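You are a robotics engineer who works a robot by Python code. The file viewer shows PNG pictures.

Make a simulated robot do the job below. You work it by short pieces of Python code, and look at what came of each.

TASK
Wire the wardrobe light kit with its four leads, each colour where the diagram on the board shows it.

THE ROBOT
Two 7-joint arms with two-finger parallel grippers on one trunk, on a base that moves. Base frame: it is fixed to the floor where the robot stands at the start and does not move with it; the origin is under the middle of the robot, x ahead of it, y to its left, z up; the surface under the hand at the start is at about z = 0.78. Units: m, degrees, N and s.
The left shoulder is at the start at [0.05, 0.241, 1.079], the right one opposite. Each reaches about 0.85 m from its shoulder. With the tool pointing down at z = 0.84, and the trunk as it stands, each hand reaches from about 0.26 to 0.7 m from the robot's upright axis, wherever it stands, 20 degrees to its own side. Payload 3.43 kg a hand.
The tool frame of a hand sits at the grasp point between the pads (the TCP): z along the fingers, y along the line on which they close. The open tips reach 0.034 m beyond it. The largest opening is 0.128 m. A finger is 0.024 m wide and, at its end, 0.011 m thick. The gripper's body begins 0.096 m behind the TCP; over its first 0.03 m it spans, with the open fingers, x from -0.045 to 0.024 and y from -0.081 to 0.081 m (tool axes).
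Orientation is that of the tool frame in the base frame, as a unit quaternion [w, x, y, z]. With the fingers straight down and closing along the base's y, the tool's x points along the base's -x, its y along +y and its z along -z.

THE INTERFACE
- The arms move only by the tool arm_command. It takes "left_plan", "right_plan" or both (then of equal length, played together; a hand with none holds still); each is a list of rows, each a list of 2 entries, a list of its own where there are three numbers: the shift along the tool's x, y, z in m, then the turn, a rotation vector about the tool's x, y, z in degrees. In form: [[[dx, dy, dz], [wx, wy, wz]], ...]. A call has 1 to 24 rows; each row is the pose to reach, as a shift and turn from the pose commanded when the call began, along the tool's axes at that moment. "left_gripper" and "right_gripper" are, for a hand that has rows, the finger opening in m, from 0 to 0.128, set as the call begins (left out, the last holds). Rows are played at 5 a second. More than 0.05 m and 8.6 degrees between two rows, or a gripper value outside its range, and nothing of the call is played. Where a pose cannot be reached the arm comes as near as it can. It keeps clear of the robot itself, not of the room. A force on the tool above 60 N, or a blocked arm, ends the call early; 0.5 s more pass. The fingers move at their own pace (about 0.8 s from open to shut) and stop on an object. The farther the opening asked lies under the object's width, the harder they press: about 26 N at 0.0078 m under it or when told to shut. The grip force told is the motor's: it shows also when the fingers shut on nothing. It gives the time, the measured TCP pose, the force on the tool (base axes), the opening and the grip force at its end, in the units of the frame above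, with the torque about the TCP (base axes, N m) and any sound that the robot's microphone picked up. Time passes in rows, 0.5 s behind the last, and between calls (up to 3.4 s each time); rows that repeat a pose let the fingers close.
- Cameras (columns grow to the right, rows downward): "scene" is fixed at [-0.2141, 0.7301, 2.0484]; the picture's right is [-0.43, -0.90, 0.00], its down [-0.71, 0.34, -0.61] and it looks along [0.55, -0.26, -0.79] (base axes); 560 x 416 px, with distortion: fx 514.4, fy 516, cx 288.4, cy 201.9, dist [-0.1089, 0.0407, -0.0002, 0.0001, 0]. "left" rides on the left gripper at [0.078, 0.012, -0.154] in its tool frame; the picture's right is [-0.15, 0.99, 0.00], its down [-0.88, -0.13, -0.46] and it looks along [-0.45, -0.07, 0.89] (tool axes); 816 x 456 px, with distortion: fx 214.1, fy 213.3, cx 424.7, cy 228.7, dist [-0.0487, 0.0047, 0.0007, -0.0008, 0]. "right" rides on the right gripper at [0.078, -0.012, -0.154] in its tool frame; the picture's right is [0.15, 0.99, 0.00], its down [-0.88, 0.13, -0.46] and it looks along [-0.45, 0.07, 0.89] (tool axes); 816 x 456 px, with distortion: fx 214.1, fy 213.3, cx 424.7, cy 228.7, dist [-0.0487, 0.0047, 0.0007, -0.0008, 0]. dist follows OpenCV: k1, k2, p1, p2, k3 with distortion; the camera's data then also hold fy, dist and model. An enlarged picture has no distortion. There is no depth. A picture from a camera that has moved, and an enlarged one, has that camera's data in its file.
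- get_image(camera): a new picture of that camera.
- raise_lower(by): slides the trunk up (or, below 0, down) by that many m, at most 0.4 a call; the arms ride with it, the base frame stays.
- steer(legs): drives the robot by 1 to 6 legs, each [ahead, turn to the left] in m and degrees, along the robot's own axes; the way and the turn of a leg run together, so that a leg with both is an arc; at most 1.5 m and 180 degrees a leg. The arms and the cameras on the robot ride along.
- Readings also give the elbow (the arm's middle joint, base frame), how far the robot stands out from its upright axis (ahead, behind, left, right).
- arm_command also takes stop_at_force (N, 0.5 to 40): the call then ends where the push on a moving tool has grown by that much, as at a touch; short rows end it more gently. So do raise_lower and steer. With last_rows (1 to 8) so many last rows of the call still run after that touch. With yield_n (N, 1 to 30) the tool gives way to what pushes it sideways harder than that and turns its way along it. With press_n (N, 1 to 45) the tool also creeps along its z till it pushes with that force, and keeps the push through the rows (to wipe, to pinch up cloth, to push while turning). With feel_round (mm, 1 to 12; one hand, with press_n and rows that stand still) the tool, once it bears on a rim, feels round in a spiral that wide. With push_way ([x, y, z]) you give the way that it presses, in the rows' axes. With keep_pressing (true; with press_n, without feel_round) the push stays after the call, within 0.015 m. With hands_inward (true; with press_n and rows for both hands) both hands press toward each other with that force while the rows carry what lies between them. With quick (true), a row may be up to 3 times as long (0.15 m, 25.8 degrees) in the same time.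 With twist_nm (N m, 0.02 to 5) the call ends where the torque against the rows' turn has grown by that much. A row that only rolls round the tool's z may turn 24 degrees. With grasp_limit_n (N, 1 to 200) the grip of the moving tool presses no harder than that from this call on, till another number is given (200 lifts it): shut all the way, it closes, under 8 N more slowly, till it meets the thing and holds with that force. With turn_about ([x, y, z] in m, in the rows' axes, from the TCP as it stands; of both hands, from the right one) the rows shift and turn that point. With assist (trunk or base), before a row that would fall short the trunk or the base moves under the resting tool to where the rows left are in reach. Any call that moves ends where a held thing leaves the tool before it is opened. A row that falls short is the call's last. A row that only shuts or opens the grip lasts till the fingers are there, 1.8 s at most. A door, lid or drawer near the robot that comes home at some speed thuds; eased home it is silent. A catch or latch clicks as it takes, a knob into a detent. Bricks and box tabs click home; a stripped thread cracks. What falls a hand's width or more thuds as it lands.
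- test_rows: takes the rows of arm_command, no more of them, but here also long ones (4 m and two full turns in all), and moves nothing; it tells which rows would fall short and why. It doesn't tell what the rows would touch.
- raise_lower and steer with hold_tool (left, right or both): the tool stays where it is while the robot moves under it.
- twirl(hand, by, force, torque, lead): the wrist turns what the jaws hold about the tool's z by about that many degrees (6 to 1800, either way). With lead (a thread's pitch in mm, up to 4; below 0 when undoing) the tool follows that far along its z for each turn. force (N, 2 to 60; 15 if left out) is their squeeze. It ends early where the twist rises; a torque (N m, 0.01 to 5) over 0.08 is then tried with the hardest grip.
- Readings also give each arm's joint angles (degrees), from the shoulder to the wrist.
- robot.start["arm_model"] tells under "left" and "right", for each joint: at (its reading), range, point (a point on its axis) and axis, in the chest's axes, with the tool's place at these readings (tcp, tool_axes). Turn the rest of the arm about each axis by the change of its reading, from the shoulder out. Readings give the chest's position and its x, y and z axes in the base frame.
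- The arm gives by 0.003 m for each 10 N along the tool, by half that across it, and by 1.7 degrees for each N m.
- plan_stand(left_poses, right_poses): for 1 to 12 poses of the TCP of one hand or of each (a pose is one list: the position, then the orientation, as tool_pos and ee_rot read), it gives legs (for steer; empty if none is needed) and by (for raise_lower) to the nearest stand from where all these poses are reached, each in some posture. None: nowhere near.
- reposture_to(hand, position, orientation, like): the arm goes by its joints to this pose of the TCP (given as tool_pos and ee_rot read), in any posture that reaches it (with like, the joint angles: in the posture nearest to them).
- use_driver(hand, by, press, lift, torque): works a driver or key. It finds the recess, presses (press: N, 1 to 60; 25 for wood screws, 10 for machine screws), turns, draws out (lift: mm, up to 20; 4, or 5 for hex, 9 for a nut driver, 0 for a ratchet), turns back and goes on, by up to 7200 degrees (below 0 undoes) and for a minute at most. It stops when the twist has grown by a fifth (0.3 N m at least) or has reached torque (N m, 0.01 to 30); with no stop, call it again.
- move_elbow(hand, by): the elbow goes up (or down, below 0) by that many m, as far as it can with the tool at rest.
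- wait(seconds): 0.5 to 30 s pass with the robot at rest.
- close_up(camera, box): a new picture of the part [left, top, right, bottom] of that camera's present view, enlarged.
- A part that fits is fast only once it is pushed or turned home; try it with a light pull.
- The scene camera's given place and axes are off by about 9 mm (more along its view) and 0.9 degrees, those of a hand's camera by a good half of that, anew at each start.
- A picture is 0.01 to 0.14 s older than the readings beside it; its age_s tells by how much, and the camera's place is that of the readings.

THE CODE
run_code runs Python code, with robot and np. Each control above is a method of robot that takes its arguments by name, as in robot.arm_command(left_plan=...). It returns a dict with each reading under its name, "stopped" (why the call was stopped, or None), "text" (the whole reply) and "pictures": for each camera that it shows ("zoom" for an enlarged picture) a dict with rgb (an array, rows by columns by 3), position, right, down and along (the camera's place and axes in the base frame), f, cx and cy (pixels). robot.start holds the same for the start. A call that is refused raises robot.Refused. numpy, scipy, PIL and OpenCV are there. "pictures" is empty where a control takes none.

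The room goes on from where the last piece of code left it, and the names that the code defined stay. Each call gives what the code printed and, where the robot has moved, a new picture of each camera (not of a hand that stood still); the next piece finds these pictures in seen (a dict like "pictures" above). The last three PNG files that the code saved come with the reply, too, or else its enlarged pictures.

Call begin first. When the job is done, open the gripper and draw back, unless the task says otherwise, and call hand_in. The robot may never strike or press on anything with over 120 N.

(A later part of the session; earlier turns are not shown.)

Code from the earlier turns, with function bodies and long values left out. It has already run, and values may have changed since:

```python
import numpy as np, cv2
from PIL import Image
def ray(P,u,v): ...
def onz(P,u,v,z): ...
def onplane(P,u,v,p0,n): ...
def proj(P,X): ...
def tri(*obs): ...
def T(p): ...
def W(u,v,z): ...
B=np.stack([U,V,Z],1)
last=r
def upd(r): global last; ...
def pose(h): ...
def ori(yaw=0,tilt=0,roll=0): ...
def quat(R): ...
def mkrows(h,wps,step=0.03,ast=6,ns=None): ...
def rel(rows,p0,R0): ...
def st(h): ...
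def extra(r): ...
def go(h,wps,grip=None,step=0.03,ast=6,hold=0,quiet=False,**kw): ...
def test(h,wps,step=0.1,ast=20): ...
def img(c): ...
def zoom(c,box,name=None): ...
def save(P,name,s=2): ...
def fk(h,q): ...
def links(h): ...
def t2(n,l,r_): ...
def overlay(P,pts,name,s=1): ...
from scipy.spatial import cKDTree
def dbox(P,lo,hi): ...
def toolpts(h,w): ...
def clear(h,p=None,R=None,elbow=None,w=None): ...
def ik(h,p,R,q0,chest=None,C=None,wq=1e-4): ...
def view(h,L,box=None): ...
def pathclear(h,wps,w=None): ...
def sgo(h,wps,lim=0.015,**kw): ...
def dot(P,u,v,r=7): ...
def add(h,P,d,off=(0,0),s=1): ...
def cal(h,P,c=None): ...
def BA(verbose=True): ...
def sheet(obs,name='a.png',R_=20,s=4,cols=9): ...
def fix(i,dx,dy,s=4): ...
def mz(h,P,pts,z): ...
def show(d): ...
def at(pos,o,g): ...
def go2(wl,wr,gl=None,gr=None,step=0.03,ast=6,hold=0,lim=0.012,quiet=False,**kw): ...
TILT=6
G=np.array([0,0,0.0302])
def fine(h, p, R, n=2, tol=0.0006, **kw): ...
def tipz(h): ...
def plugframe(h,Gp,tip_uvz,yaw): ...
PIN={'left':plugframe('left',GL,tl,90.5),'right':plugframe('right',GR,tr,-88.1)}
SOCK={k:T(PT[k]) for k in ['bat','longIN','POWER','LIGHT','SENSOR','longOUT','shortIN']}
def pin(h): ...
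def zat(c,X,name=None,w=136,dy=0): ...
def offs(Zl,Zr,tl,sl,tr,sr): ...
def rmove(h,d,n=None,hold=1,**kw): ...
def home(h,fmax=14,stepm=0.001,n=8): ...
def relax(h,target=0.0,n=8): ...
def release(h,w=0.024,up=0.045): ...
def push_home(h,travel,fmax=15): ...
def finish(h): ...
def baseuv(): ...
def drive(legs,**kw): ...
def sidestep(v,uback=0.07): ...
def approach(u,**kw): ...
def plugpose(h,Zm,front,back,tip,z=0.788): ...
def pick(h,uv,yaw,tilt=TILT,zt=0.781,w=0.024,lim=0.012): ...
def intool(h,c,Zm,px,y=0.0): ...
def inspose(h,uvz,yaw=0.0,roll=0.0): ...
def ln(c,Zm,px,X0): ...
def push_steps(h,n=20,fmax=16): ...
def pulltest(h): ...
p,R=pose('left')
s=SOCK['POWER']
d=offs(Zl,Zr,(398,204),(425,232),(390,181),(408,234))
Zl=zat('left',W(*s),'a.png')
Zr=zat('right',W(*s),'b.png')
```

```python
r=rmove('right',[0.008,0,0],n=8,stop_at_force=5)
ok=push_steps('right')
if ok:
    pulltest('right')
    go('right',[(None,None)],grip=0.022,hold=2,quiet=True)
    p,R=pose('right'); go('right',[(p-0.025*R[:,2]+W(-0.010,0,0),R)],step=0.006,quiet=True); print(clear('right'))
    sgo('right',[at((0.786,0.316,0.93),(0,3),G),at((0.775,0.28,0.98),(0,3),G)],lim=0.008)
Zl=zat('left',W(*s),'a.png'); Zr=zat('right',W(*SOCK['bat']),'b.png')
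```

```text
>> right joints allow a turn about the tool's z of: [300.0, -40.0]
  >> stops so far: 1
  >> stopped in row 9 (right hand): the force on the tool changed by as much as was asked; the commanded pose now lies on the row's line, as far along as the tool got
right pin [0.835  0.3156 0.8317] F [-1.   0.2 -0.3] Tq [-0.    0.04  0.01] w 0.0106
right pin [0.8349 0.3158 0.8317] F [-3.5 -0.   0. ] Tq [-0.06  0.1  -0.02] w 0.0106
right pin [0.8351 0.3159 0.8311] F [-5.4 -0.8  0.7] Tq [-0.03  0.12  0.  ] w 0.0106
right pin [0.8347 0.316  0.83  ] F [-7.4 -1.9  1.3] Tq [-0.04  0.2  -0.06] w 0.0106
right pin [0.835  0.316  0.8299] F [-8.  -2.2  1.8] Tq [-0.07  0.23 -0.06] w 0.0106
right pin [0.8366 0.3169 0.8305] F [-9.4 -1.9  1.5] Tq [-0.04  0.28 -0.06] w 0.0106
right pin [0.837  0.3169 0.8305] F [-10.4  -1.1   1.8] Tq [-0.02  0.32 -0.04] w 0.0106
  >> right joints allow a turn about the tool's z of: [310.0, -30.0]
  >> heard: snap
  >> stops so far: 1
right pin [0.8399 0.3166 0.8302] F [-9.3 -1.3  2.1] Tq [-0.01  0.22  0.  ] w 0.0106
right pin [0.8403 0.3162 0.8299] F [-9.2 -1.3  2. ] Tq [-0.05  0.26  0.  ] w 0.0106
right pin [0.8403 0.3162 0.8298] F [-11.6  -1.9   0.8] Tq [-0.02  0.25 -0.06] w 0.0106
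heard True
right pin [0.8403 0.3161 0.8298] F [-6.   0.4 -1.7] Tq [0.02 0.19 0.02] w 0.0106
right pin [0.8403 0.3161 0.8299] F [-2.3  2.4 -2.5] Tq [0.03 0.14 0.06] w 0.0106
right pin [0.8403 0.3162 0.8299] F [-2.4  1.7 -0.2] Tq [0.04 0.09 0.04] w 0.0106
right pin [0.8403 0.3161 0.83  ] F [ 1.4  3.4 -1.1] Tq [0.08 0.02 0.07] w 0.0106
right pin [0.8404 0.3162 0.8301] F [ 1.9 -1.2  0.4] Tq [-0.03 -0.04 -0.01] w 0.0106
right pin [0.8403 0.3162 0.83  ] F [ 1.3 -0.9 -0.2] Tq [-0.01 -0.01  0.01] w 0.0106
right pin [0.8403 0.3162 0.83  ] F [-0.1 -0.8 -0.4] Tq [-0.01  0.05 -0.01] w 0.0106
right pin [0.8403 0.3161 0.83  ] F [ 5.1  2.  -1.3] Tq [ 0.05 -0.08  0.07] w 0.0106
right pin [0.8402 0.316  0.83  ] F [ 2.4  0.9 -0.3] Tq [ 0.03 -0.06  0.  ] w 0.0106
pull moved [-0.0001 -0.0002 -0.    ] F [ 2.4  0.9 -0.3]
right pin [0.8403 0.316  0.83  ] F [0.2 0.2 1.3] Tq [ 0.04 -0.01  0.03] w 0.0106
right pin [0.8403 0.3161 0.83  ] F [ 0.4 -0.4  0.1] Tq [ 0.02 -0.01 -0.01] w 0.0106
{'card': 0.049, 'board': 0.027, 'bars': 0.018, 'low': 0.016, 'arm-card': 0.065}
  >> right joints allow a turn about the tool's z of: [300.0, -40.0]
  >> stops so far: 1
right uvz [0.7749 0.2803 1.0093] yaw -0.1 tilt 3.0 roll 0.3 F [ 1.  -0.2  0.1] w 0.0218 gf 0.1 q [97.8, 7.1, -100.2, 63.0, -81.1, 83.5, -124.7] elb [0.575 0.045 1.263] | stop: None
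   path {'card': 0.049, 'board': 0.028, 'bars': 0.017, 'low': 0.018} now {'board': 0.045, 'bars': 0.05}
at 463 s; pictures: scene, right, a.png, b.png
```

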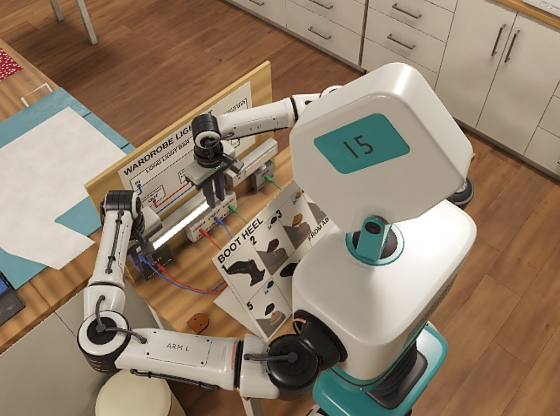

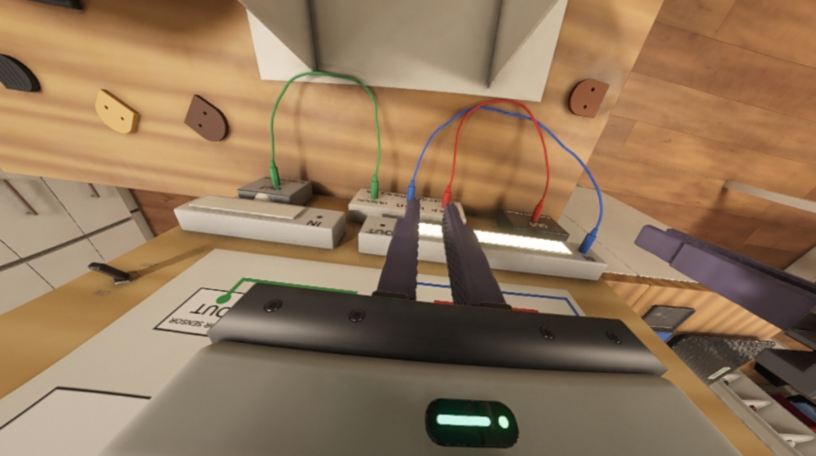

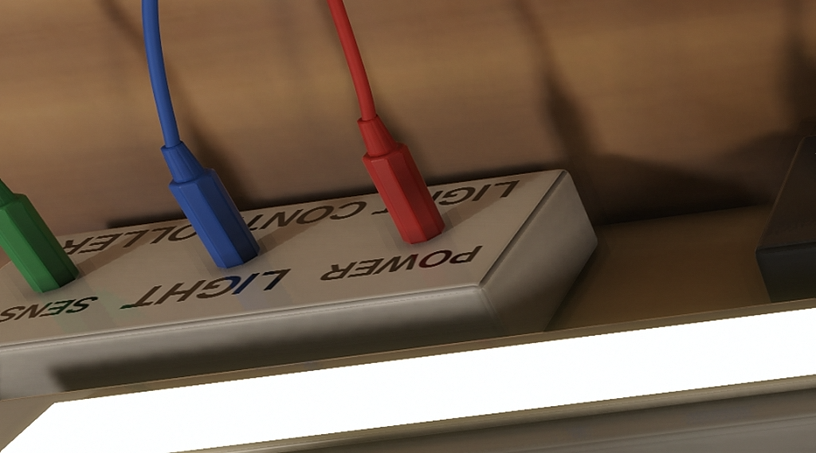

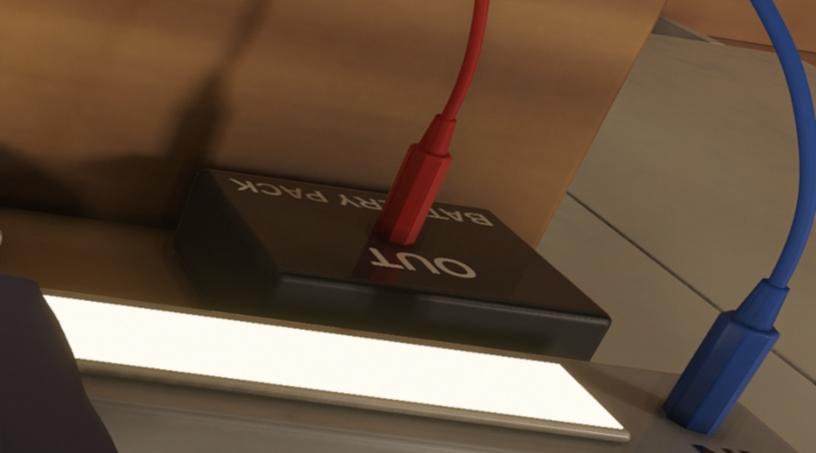

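```python
go2([(W(0.76,0.52,1.10),ori(0,5)),(W(0.69,0.49,1.20),ori(0,12))],[(W(0.76,0.23,1.10),ori(0,5)),(W(0.69,0.12,1.20),ori(0,12))],gl=0.03,gr=0.03)
sidestep(-0.22,uback=0.05); approach(0.04); st('left'); st('right')
```

```text
path left {'board': 0.057, 'bars': 0.055}
  path right {'board': 0.047, 'bars': 0.057}
left uvz [0.6894 0.4887 1.2022] yaw -0.1 tilt 12.3 roll 0.1 F [0.1 0.7 0.6] w 0.0296 gf 0.1 q [115.9, 40.0, -86.0, 97.5, 102.4, -101.2, 58.8] elb [0.489 0.732 1.338] | stop: None
      {}
right uvz [0.6895 0.1201 1.1999] yaw 0.1 tilt 12.0 roll -0.1 F [-0.7  0.7 -0.6] w 0.0297 gf 0.1 q [120.2, 40.4, -91.9, 97.9, -75.0, 98.0, -121.7] elb [ 0.483 -0.121  1.354] | stop: None
      {}
base [0.054 0.306 0.2  ]
base [ 0.057 -0.222  1.4  ]
base [ 0.061 -0.224  0.2  ]
base [ 0.037 -0.224  0.1  ]
left uvz [ 0.5123 -0.0376  1.2028] yaw -0.3 tilt 12.3 roll -0.0 F [-0.2 -0.   0.3] w 0.0296 gf 0.0 q [115.8, 40.1, -85.8, 97.6, 102.3, -101.3, 58.8] elb [0.312 0.205 1.334] | stop: None
right uvz [ 0.5131 -0.408   1.2003] yaw -0.2 tilt 12.0 roll -0.2 F [ 0.7  0.2 -0.1] w 0.0297 gf 0.0 q [120.1, 40.5, -91.8, 97.9, -75.1, 98.1, -121.7] elb [ 0.304 -0.647  1.349] | stop: None
at 481 s; pictures: scene, right, left
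```

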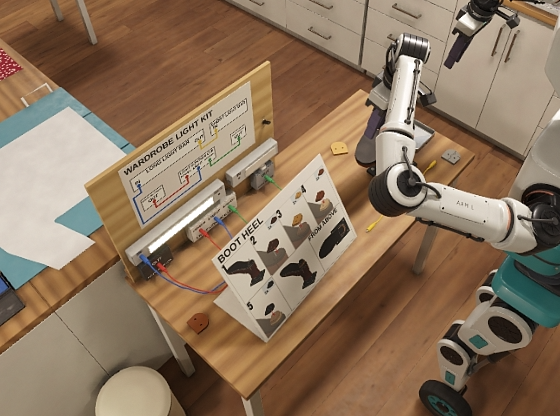

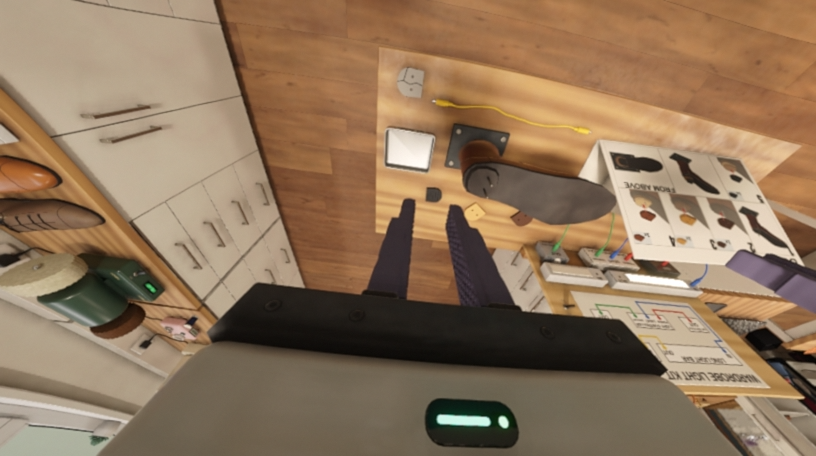

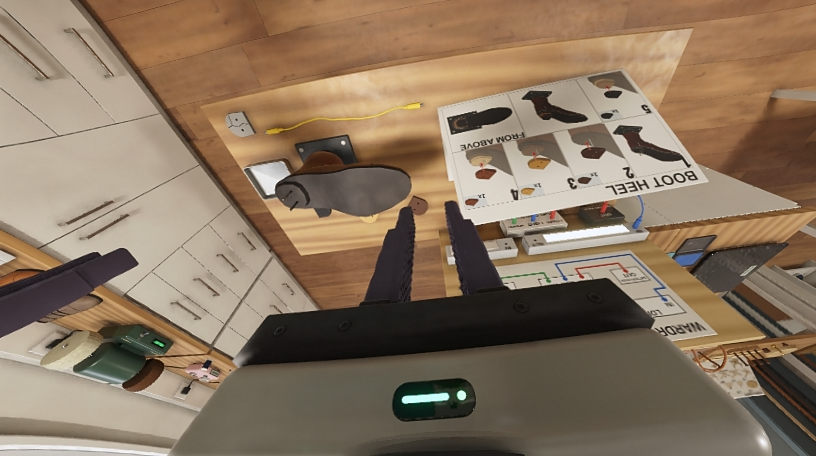

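```python
poly=np.array([(0.56,-0.064),(0.544,-0.073),(0.533,-0.09),(0.521,-0.126),(0.522,-0.17),(0.531,-0.212),(0.535,-0.255),(0.538,-0.291),(0.548,-0.318),(0.568,-0.328),(0.596,-0.324),(0.61,-0.296),(0.62,-0.204),(0.624,-0.157),(0.612,-0.105),(0.59,-0.074)])
ol=np.vstack([poly[i]+(poly[(i+1)%len(poly)]-poly[i])*t for i in range(len(poly)) for t in np.linspace(0,1,8)])
cen=poly.mean(0); BOOT=[(u,v,z) for u,v in ol for z in np.arange(0.78,1.035,0.006) if v<-0.19 or z>0.92]+[(*(cen+(q-cen)*k),1.035) for q in ol for k in(0,.25,.5,.75)]
BT=cKDTree(np.array(BOOT))
_clear=clear
def clear(h,p=None,R=None,elbow=None,w=None):
    out=_clear(h,p,R,elbow,w)
    if p is None: p,R=pose(h); elbow=last[h+'_elbow']
    if w is None: w=last[h+'_grip_width']
    P=toolpts(h,w); X=(p+P[:,:3]@R.T)@B; out.pop('boot',None); out.pop('arm-boot',None)
    d=(BT.query(X)[0]-P[:,3]).min()
    if d<0.08: out['boot']=round(float(d),3)
    if elbow is not None:
        wr=T(p-0.236*R[:,2]); e=T(elbow); s_=np.linspace(0,1,15)[:,None]; d=(BT.query(wr*(1-s_)+e*s_)[0]-0.042-0.015*s_[:,0]).min()
        if d<0.08: out['arm-boot']=round(float(d),3)
    return out
for o in[(90,6),(90,0),(-90,6),(-90,12),(-90,18)]: print(o,clear('left',*at((0.481,-0.052,0.786),o,G),w=0.024))
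print(clear('left',*at((0.44,-0.056,0.786),(90,6),G),w=0.024), clear('right',*at((0.479,-0.385,0.786),(-90,6),G),w=0.024))
wl=[at((0.44,-0.03,1.10),(-45,10),G),at((0.42,-0.05,0.98),(-90,12),G),at((0.44,-0.052,0.84),(-90,12),G)]
test('left',wl+[at((0.481,-0.052,0.786),(-90,12),G)]); print(pathclear('left',wl))
sgo('left',wl,hold=1)
Zl=zat('left',W(0.481,-0.049,0.788),'a.png')
```

```text
(90, 6) {'card': 0.048, 'boot': 0.013}
(90, 0) {'card': 0.045, 'boot': 0.005}
(-90, 6) {'card': 0.033, 'boot': 0.012}
(-90, 12) {'card': 0.022, 'boot': 0.022}
(-90, 18) {'card': 0.013, 'boot': 0.033}
{'card': 0.064, 'boot': 0.023} {'boot': 0.024}
every row is in reach
{'boot': 0.045, 'card': 0.073}
  >> left joints allow a turn about the tool's z of: [140.0, -200.0]
  >> stops so far: 1
left uvz [ 0.4402 -0.0451  0.8677] yaw -89.9 tilt 11.8 roll -0.1 F [-0.3  0.1  0.9] w 0.0296 gf 0.1 q [76.0, 52.2, -96.7, 112.2, 81.1, -66.7, -29.6] elb [0.286 0.251 1.174] | stop: None
   path {'boot': 0.045, 'card': 0.073} now {'card': 0.072, 'boot': 0.045}
at 485 s; pictures: scene, left, a.png
```

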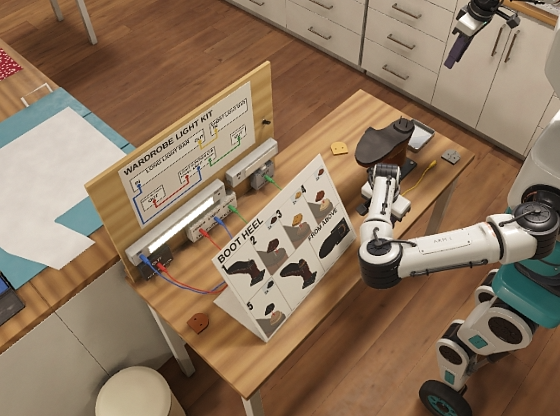

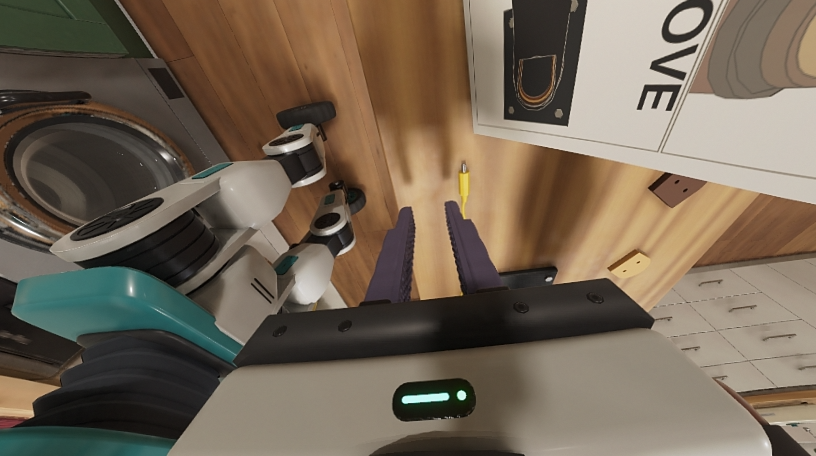

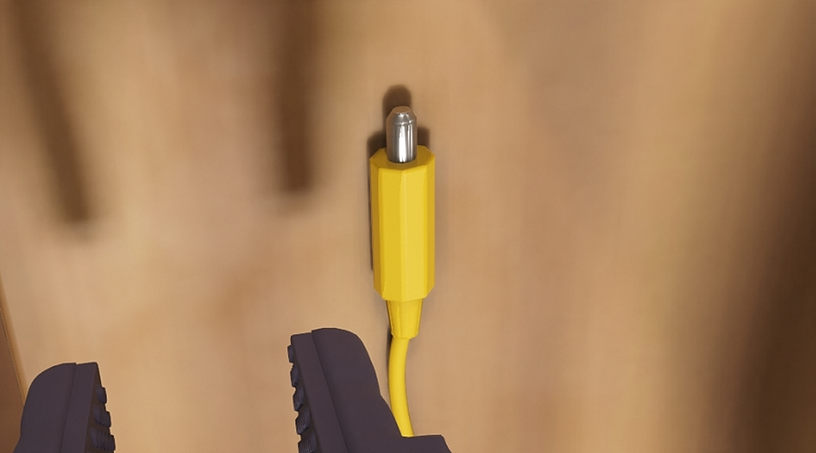

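```python
g,yaw=plugpose('left',Zl,(402,157),(403,288),(402,110))
g=g+np.array([0,0.002])
pick('left',g,yaw-180,tilt=12,w=0.022)
rmove('left',[0,0,0.012]); rmove('left',[-0.040,-0.004,0],n=8)
r=rmove('left',[0,0,-0.016],n=16,stop_at_force=2)
go('left',[(None,None)],grip=0.028,hold=2,quiet=True)
p,R=pose('left'); sgo('left',[(p+W(-0.005,0,0.06),R)],step=0.015)
Zl=zat('left',W(0.441,-0.053,0.788),'a.png')
```

```text
{'f': array([ 0.4801, -0.0335,  0.788 ]), 'b': array([ 0.4797, -0.061 ,  0.788 ]), 't': array([ 0.4803, -0.0246,  0.788 ])} yaw 89.1 grip [ 0.4798 -0.0505  0.788 ] len 0.027502908937056092 pin 0.008902246907382429
{'card': 0.021, 'boot': 0.022}
{'card': 0.024, 'boot': 0.022, 'arm-boot': 0.063}
  >> left joints allow a turn about the tool's z of: [130.0, -210.0]
  >> stops so far: 1
  >> stopped in row 14 (left hand): the force on the tool changed by as much as was asked; the commanded pose now lies on the row's line, as far along as the tool got
left pin [ 0.4785 -0.0741  0.79  ] F [-0.5 -0.4  0. ] Tq [-0.    0.02  0.01] w 0.0218
touch z 0.7789
left pin [ 0.4801 -0.0751  0.7923] F [ 0.  -0.5  0.6] Tq [-0.04 -0.01  0.01] w 0.0218
left uvz [ 0.4804 -0.0418  0.8169] yaw -90.9 tilt 12.1 roll 0.2 F [ 0.3 -0.6  0.8] w 0.0109 gf 25.9 q [71.0, 46.1, -97.5, 97.8, 81.0, -61.5, -38.7] elb [0.303 0.23  1.149] | stop: None
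tipz 0.7811428674981877 {'card': 0.021, 'boot': 0.024, 'arm-boot': 0.062}
left pin [ 0.4792 -0.0756  0.8046] F [ 0.7 -0.4 -0.1] Tq [-0.04 -0.02 -0.01] w 0.0109
left pin [ 0.4403 -0.0791  0.803 ] F [-0.6 -0.3 -0.7] Tq [-0.01 -0.01  0.01] w 0.0109
  >> left joints allow a turn about the tool's z of: [140.0, -210.0]
  >> stops so far: 1
  >> stopped in row 15 (left hand): the force on the tool changed by as much as was asked; the commanded pose now lies on the row's line, as far along as the tool got
left pin [ 0.44   -0.0787  0.7919] F [-0.7 -0.3  0.4] Tq [0.04 0.01 0.02] w 0.0109
  >> left joints allow a turn about the tool's z of: [140.0, -200.0]
  >> stops so far: 1
left uvz [ 0.4353 -0.0451  0.8758] yaw -90.9 tilt 12.0 roll 0.3 F [-0.9 -0.1  0. ] w 0.028 gf 0.0 q [74.6, 53.1, -94.4, 113.8, 80.5, -68.0, -30.1] elb [0.284 0.255 1.171] | stop: None
   path {'card': 0.058, 'boot': 0.045} now {'card': 0.079, 'boot': 0.049}
at 504 s; pictures: scene, left, a.png
```

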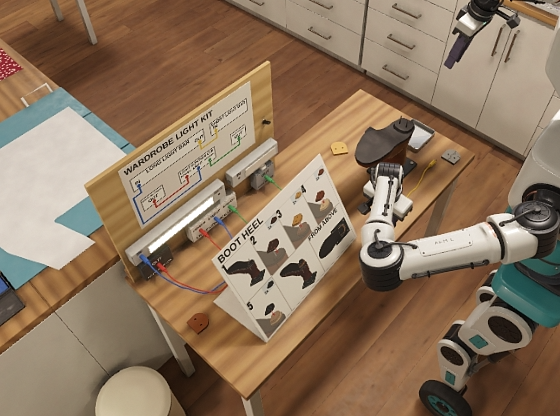

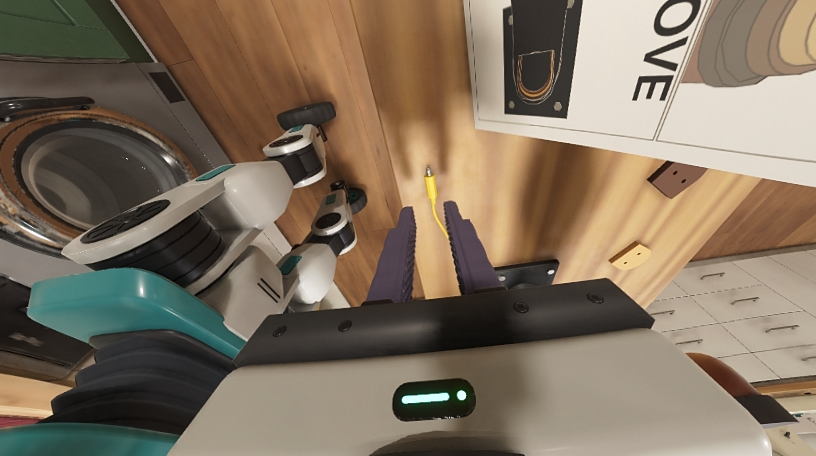

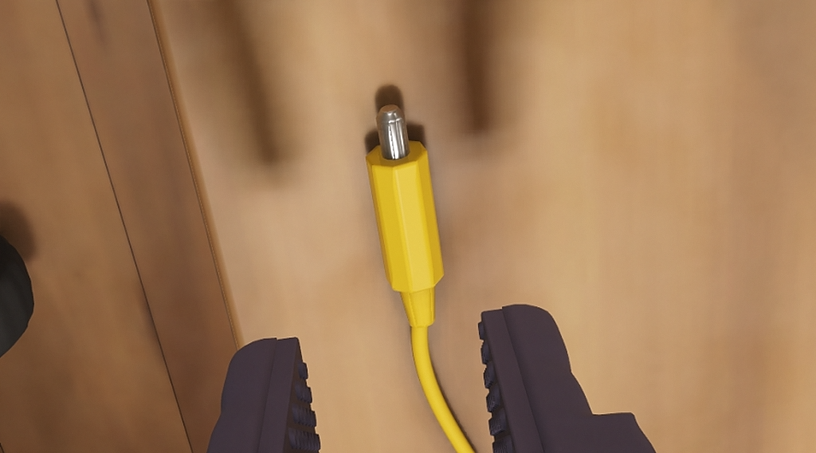

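```python
wl=[at((0.41,-0.045,0.90),(-60,8),G),at((0.41,-0.05,0.90),(0,6),G),at((0.41,-0.055,0.89),(90,6),G),at((0.43,-0.057,0.845),(90,6),G)]
wr=[at((0.46,-0.42,1.12),(-30,TILT),G),at((0.45,-0.41,1.0),(-90,TILT),G),at((0.47,-0.392,0.85),(-90,TILT),G)]
test('left',wl+[at((0.44,-0.057,0.786),(92,6),G)]); test('right',wr+[at((0.479,-0.385,0.786),(-90,6),G)])
sgo('left',wl,hold=1,grip=0.03); sgo('right',wr,hold=1,grip=0.03)
Zl=zat('left',W(0.441,-0.053,0.788),'a.png'); Zr=zat('right',W(0.479,-0.392,0.788),'b.png')
```

```text
left hand would fall short: row 11, 12, 13 (row 11: joint 7 at its end (1 is at the shoulder); short by 0.0 m and 20.0 degrees; another posture of the arm reaches the last pose; with assist the robot looks for a place from which the rows are in reach)
every row is in reach
  >> left joints allow a turn about the tool's z of: [290.0, -50.0]
  >> stops so far: 1
  >> left joints allow a turn about the tool's z of: [340.0, -10.0]
  >> stops so far: 1
left uvz [ 0.4298 -0.0606  0.8759] yaw 90.1 tilt 6.0 roll -0.0 F [-0.  -0.1 -0.4] w 0.0299 gf 0.0 q [68.3, 38.5, -86.7, 111.9, 68.6, -92.5, 163.4] elb [0.326 0.195 1.136] | stop: None
   path {'boot': 0.032} now {'boot': 0.033}
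  >> right joints allow a turn about the tool's z of: [190.0, -150.0]
  >> stops so far: 1
right uvz [ 0.4703 -0.3882  0.8803] yaw -90.2 tilt 6.0 roll 0.1 F [-0.8  0.6 -0.2] w 0.0297 gf 0.0 q [94.3, 32.4, -116.1, 103.3, -94.1, 71.6, -18.7] elb [ 0.36  -0.614  1.238] | stop: None
   path {'boot': 0.034} now {'boot': 0.034}
at 516 s; pictures: scene, right, left, a.png, b.png
```

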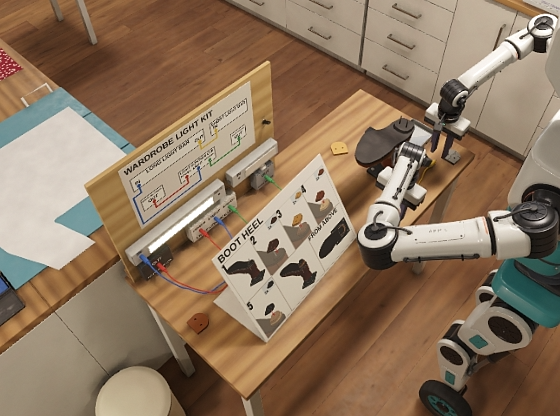

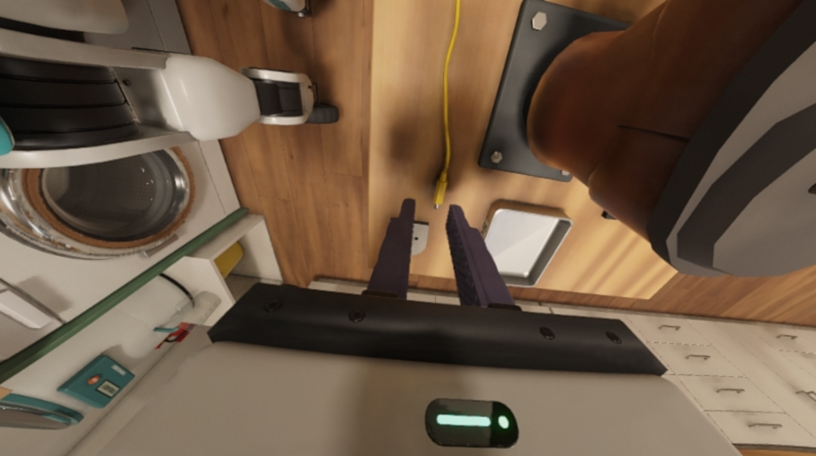

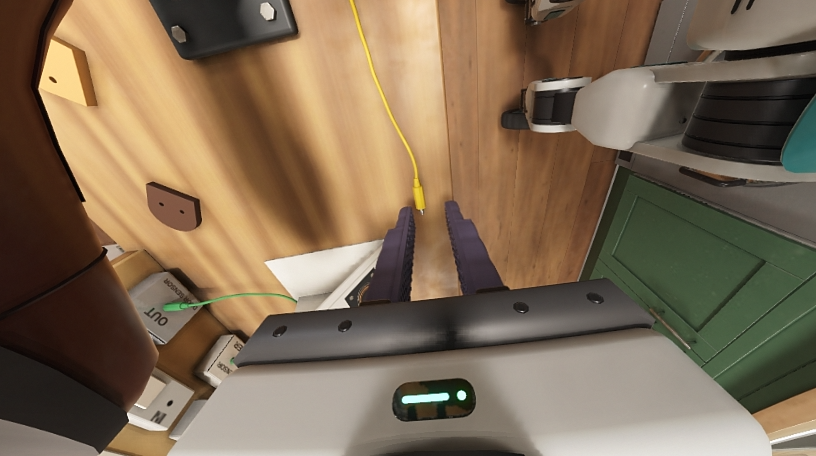

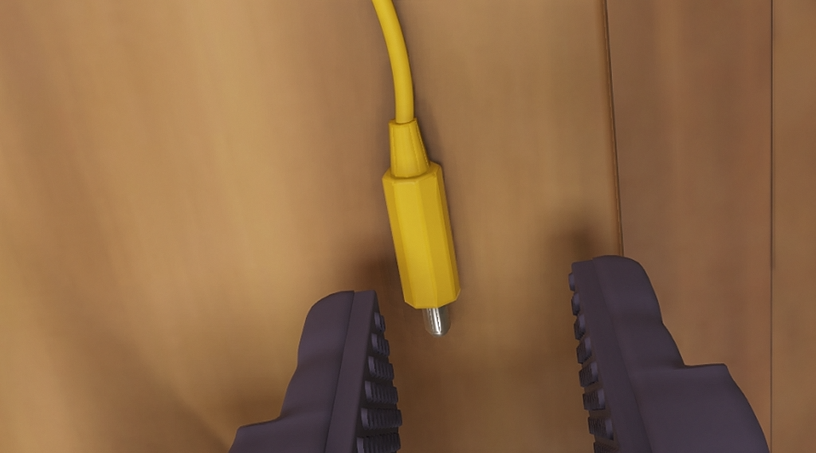

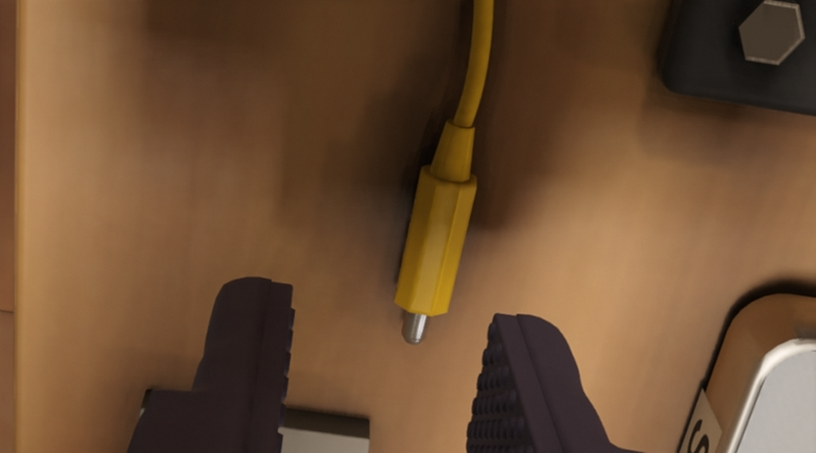

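```python
gl,yawL=plugpose('left',Zl,(432,295),(412,175),(439,335))
gr,yawR=plugpose('right',Zr,(421,304),(449,177),(413,342))
test('left',[at((gl[0],gl[1],0.786),(yawL,6),G)])
pick('left',gl,yawL); GL=pose('left'); ZgL=zoom('left',[356,180,492,256],'a.png')
pick('right',gr,yawR); GR=pose('right'); ZgR=zoom('right',[356,180,492,256],'b.png')
```

```text
{'f': array([ 0.4395, -0.0381,  0.788 ]), 'b': array([ 0.4395, -0.0647,  0.788 ]), 't': array([ 0.4395, -0.0285,  0.788 ])} yaw 90.0 grip [ 0.4395 -0.0551  0.788 ] len 0.02659999999999999 pin 0.009600000000000001
{'f': array([ 0.4845, -0.4075,  0.788 ]), 'b': array([ 0.4849, -0.3798,  0.788 ]), 't': array([ 0.4844, -0.4164,  0.788 ])} yaw -90.8 grip [ 0.4847 -0.3905  0.788 ] len 0.027702887936097875 pin 0.008900561780022671
every row is in reach
{'boot': 0.024, 'card': 0.063}
{'card': 0.063, 'boot': 0.024, 'arm-boot': 0.053}
  >> left joints allow a turn about the tool's z of: [340.0, -40.0]
  >> stops so far: 1
  >> stopped in row 14 (left hand): the force on the tool changed by as much as was asked; the commanded pose now lies on the row's line, as far along as the tool got
left pin [ 0.4383 -0.0269  0.7873] F [ 1.1 -0.3 -0.4] Tq [-0.01  0.    0.02] w 0.0238
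touch z 0.7804
left pin [ 0.4389 -0.0276  0.7879] F [0.3 0.2 0.1] Tq [-0.02  0.01  0.02] w 0.024
left uvz [ 0.439  -0.0582  0.8161] yaw 90.1 tilt 5.9 roll 0.0 F [ 0.2 -0.7  0.3] w 0.0106 gf 26.1 q [63.4, 36.6, -90.2, 104.4, 62.9, -85.7, 160.3] elb [0.324 0.188 1.108] | stop: None
tipz 0.7810395422939743 {'card': 0.068, 'boot': 0.024, 'arm-boot': 0.051}
{'boot': 0.027}
{'boot': 0.025, 'arm-boot': 0.039}
  >> right joints allow a turn about the tool's z of: [190.0, -150.0]
  >> stops so far: 1
  >> stopped in row 13 (right hand): the force on the tool changed by as much as was asked; the commanded pose now lies on the row's line, as far along as the tool got
right pin [ 0.4841 -0.4158  0.7864] F [-0.8 -0.   0.3] Tq [0.   0.01 0.03] w 0.0236
touch z 0.7802
right pin [ 0.4851 -0.4164  0.7874] F [ 0.3 -0.6  0.8] Tq [-0.03 -0.03 -0.01] w 0.0236
right uvz [ 0.4849 -0.3867  0.8163] yaw -90.5 tilt 6.3 roll -0.2 F [-0.7 -0.1 -0.7] w 0.0108 gf 26.0 q [86.2, 28.3, -118.0, 93.8, -98.3, 66.5, -20.5] elb [ 0.37  -0.594  1.202] | stop: None
tipz 0.7811882270167917 {'boot': 0.025, 'arm-boot': 0.036}
at 534 s; pictures: scene, right, left, a.png, b.png
```

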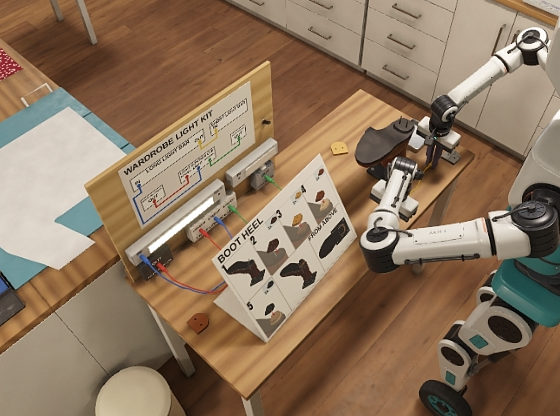

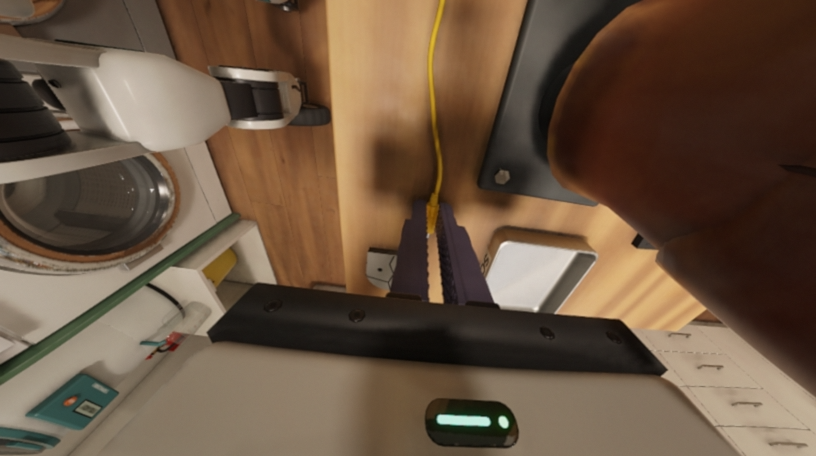

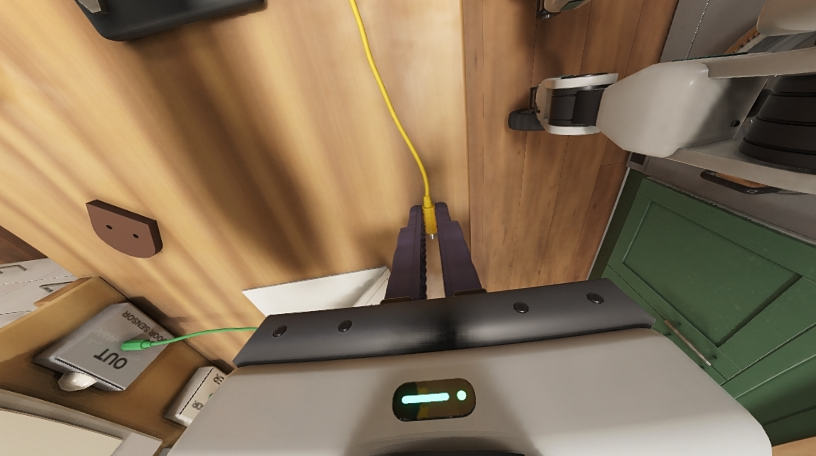

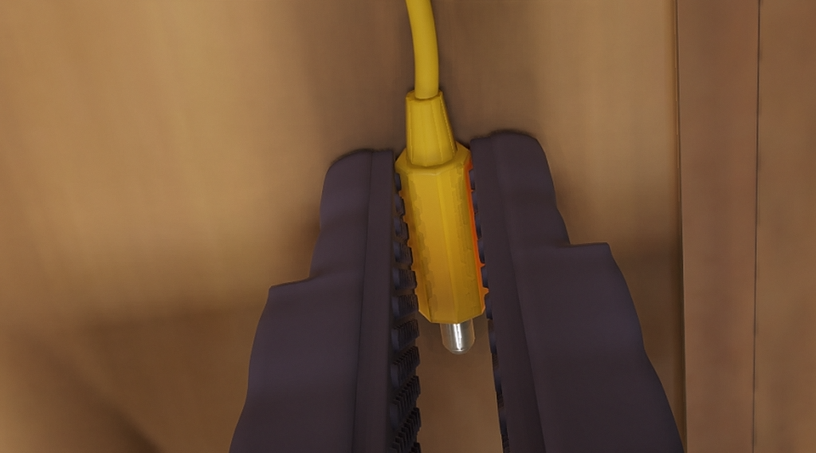

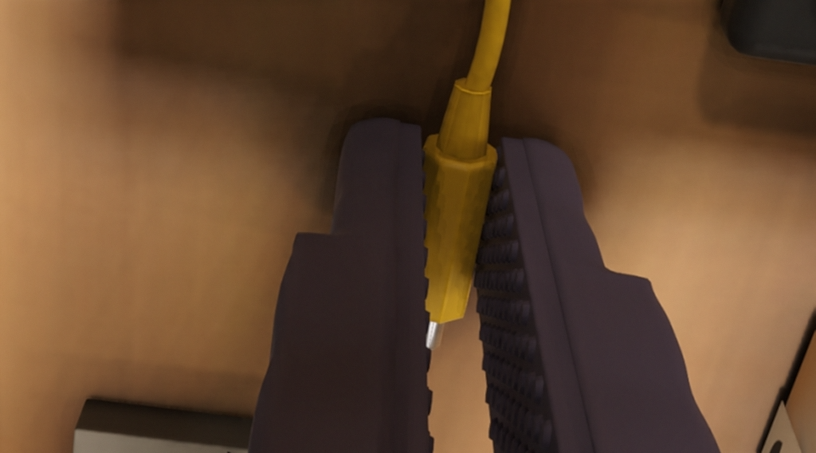

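```python
tl=mz('left',ZgL,dict(t=(459,351)),0.7865)['t']; PIN['left']=plugframe('left',GL,tl,yawL)
tr=mz('right',ZgR,dict(t=(429,348)),0.7865)['t']; PIN['right']=plugframe('right',GR,tr,yawR); print(PIN)
go2([at((0.435,-0.06,0.82),(88,TILT),G),at((0.425,-0.075,0.89),(60,TILT),G),at((0.425,-0.10,0.98),(30,TILT),G),at((0.44,-0.12,1.09),(0,9),G),at((0.52,-0.12,1.19),(0,12),G)],
    [at((0.455,-0.385,0.82),(-88,TILT),G),at((0.43,-0.365,0.89),(-60,TILT),G),at((0.425,-0.34,0.98),(-30,TILT),G),at((0.44,-0.32,1.09),(0,9),G),at((0.52,-0.32,1.19),(0,12),G)],step=0.02,ast=5,hold=1)
Za=zat('left',W(*pin('right')),'a.png'); Zb=zat('right',W(*pin('left')),'b.png')
```

```text
{'left': (array([-0.0283,  0.    ,  0.0327]), array([-0.9946,  0.    ,  0.1036])), 'right': (array([-0.0273,  0.    ,  0.033 ]), array([-0.994 ,  0.    ,  0.1098]))}
  path left {'card': 0.07, 'boot': 0.025}
  path right {'boot': 0.027}
left uvz [ 0.5121 -0.1209  1.2202] yaw -0.2 tilt 12.2 roll 0.1 F [ 0.2 -0.2  0.1] w 0.0106 gf 26.2 q [115.4, 26.4, -82.8, 90.7, 102.3, -102.7, 66.1] elb [0.348 0.138 1.35 ] | stop: None
      {}
right uvz [ 0.5126 -0.3212  1.2203] yaw 0.1 tilt 12.0 roll 0.1 F [-0.2  0.2  0.4] w 0.0108 gf 25.7 q [122.1, 26.4, -91.8, 90.4, -71.7, 96.7, -115.2] elb [ 0.332 -0.582  1.379] | stop: None
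      {}
at 541 s; pictures: scene, right, left, a.png, b.png
```

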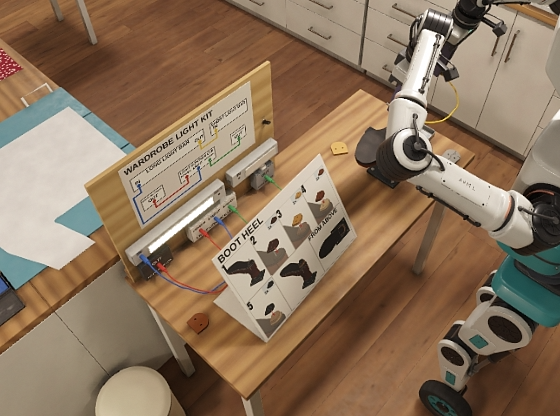

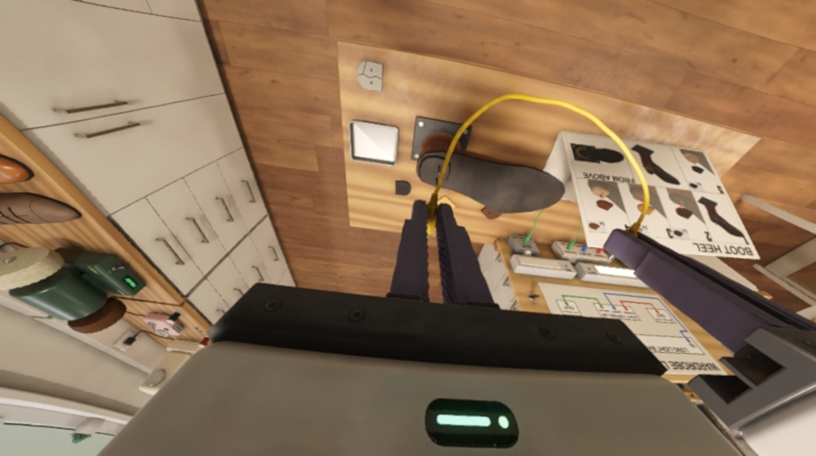

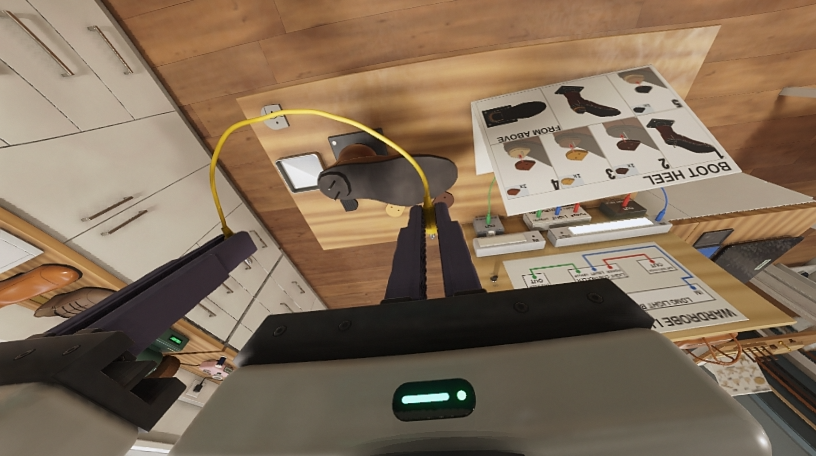

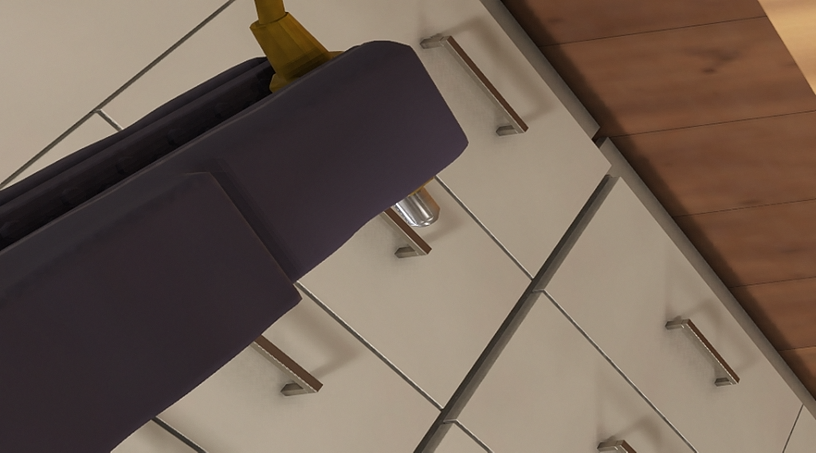

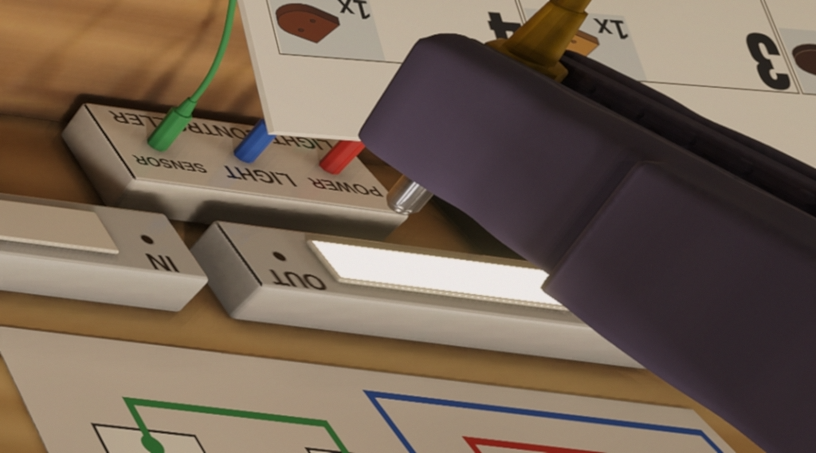

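```python
sidestep(0.18); approach(0.265)
PIN['left']=(np.array([-0.0265,0,0.0322]),PIN['left'][1]); PIN['right']=(np.array([-0.0268,0,0.0325]),PIN['right'][1])
s=SOCK['shortIN']
go2([at((0.775,0.34,1.12),(0,6),G),at((0.78,0.345,1.0),(0,5),G),at((0.785,0.35,0.93),(0,6),G)],[at((0.775,0.14,1.12),(0,6),G),at((0.78,0.145,1.0),(0,5),G),inspose('right',s+[-0.016,-0.003,0])],step=0.02,hold=1)
fine('right',*inspose('right',s+[-0.008,-0.004,-0.001]),tol=0.001); st('right'); print(pin('right'),s,clear('right'))
Zl=zat('left',W(*s),'a.png'); Zr=zat('right',W(*s),'b.png'); print(proj(cal('right',Zr),W(*pin('right'))))
```

```text
base [0.039 0.187 0.3  ]
base [0.266 0.187 0.4  ]
  path left {'board': 0.043, 'bars': 0.029, 'card': 0.068, 'low': 0.068}
  path right {'board': 0.042, 'bars': 0.027, 'card': 0.048, 'switch': 0.07, 'low': 0.055}
left uvz [0.7819 0.3519 0.9591] yaw -0.0 tilt 5.8 roll -0.0 F [-0.6 -0.3  1.4] w 0.0105 gf 25.5 q [90.0, 34.7, -95.3, 92.2, 84.8, -81.5, 57.7] elb [0.578 0.594 1.222] | stop: None
      {'card': 0.068, 'board': 0.043, 'bars': 0.029, 'low': 0.067}
right uvz [0.785  0.1441 0.9456] yaw -0.1 tilt 6.4 roll -0.0 F [0.  0.  0.1] w 0.0107 gf 26.1 q [95.7, 15.1, -106.1, 82.2, -88.5, 73.9, -112.6] elb [ 0.622 -0.113  1.249] | stop: None
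      {'card': 0.048, 'board': 0.041, 'bars': 0.025, 'switch': 0.069, 'low': 0.054}
right uvz [0.7913 0.1438 0.9453] yaw -0.1 tilt 6.4 roll -0.0 F [-0.8  0.1 -0.4] w 0.0107 gf 26.2 q [95.4, 14.7, -105.9, 80.6, -88.3, 74.0, -113.8] elb [ 0.623 -0.111  1.247] | stop: None
[0.8215 0.1437 0.916 ] [0.83   0.1478 0.917 ] {'card': 0.052, 'board': 0.035, 'bars': 0.019, 'switch': 0.066, 'low': 0.05}
[[394.4749 182.8427]]
at 558 s; pictures: scene, right, left, a.png, b.png
```

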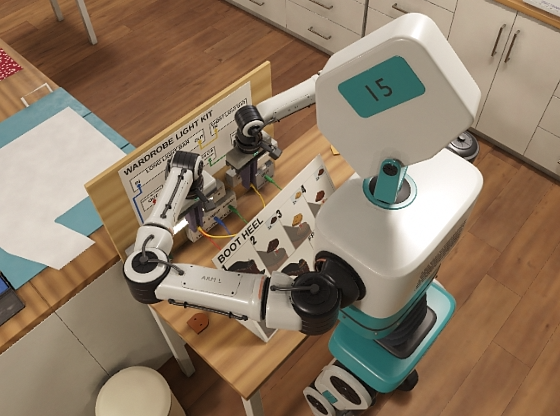

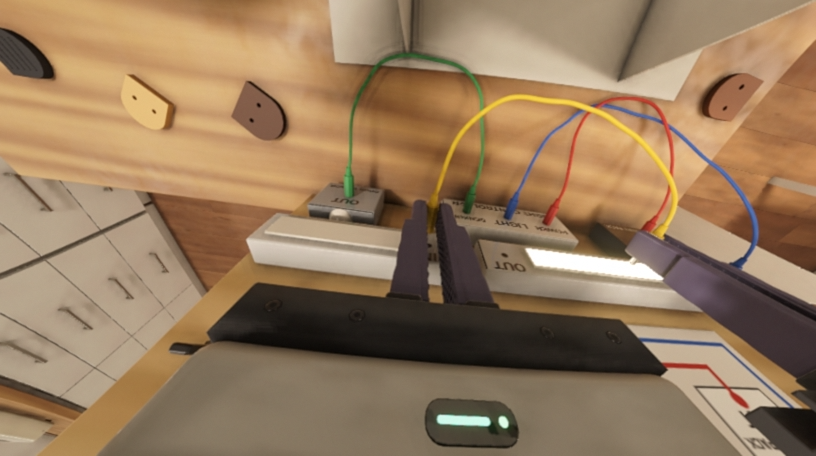

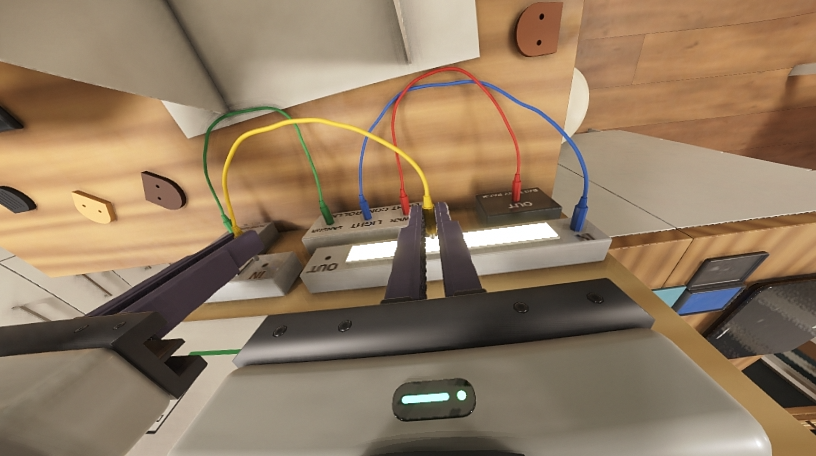

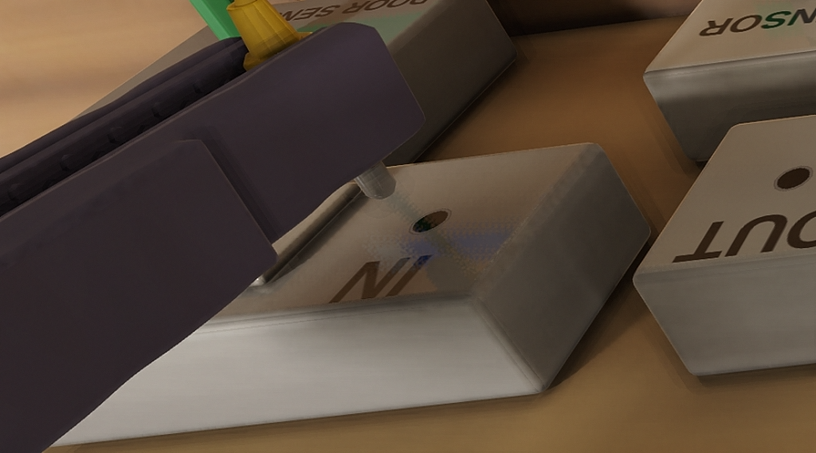

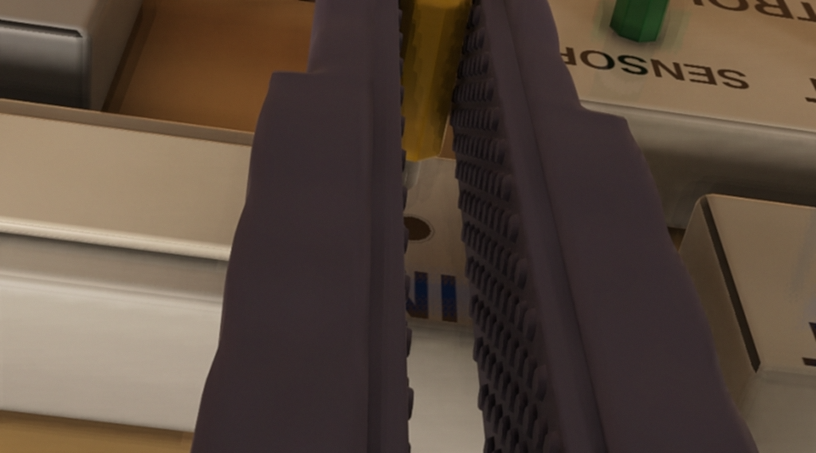

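```python
d=offs(Zl,Zr,(384,193),(431,221),(402,184),(412,229))
assert np.abs(d[1:]).max()<0.007
rmove('right',[0,d[1],d[2]]); rmove('right',[d[0]-0.003,0,0],stop_at_force=3)
Zl=zat('left',W(*s),'a.png'); Zr=zat('right',W(*s),'b.png')
Image.fromarray(ln('left',Zl,(431,221),W(*s))).save('c.png')
```

```text
tip [0.8198 0.1447 0.9184] [0.0, 0.0] sock [0.8299 0.148  0.9167] [0.0002, 0.0002] sock-tip [ 0.0101  0.0033 -0.0017]
right pin [0.8206 0.1476 0.915 ] F [-0.2 -0.  -0.3] Tq [ 0.01 -0.04  0.02] w 0.0107
right pin [0.8285 0.1487 0.9141] F [ 0.4  0.1 -1.1] Tq [0.01 0.04 0.01] w 0.0107
at 559 s; pictures: scene, right, a.png, b.png, c.png
```

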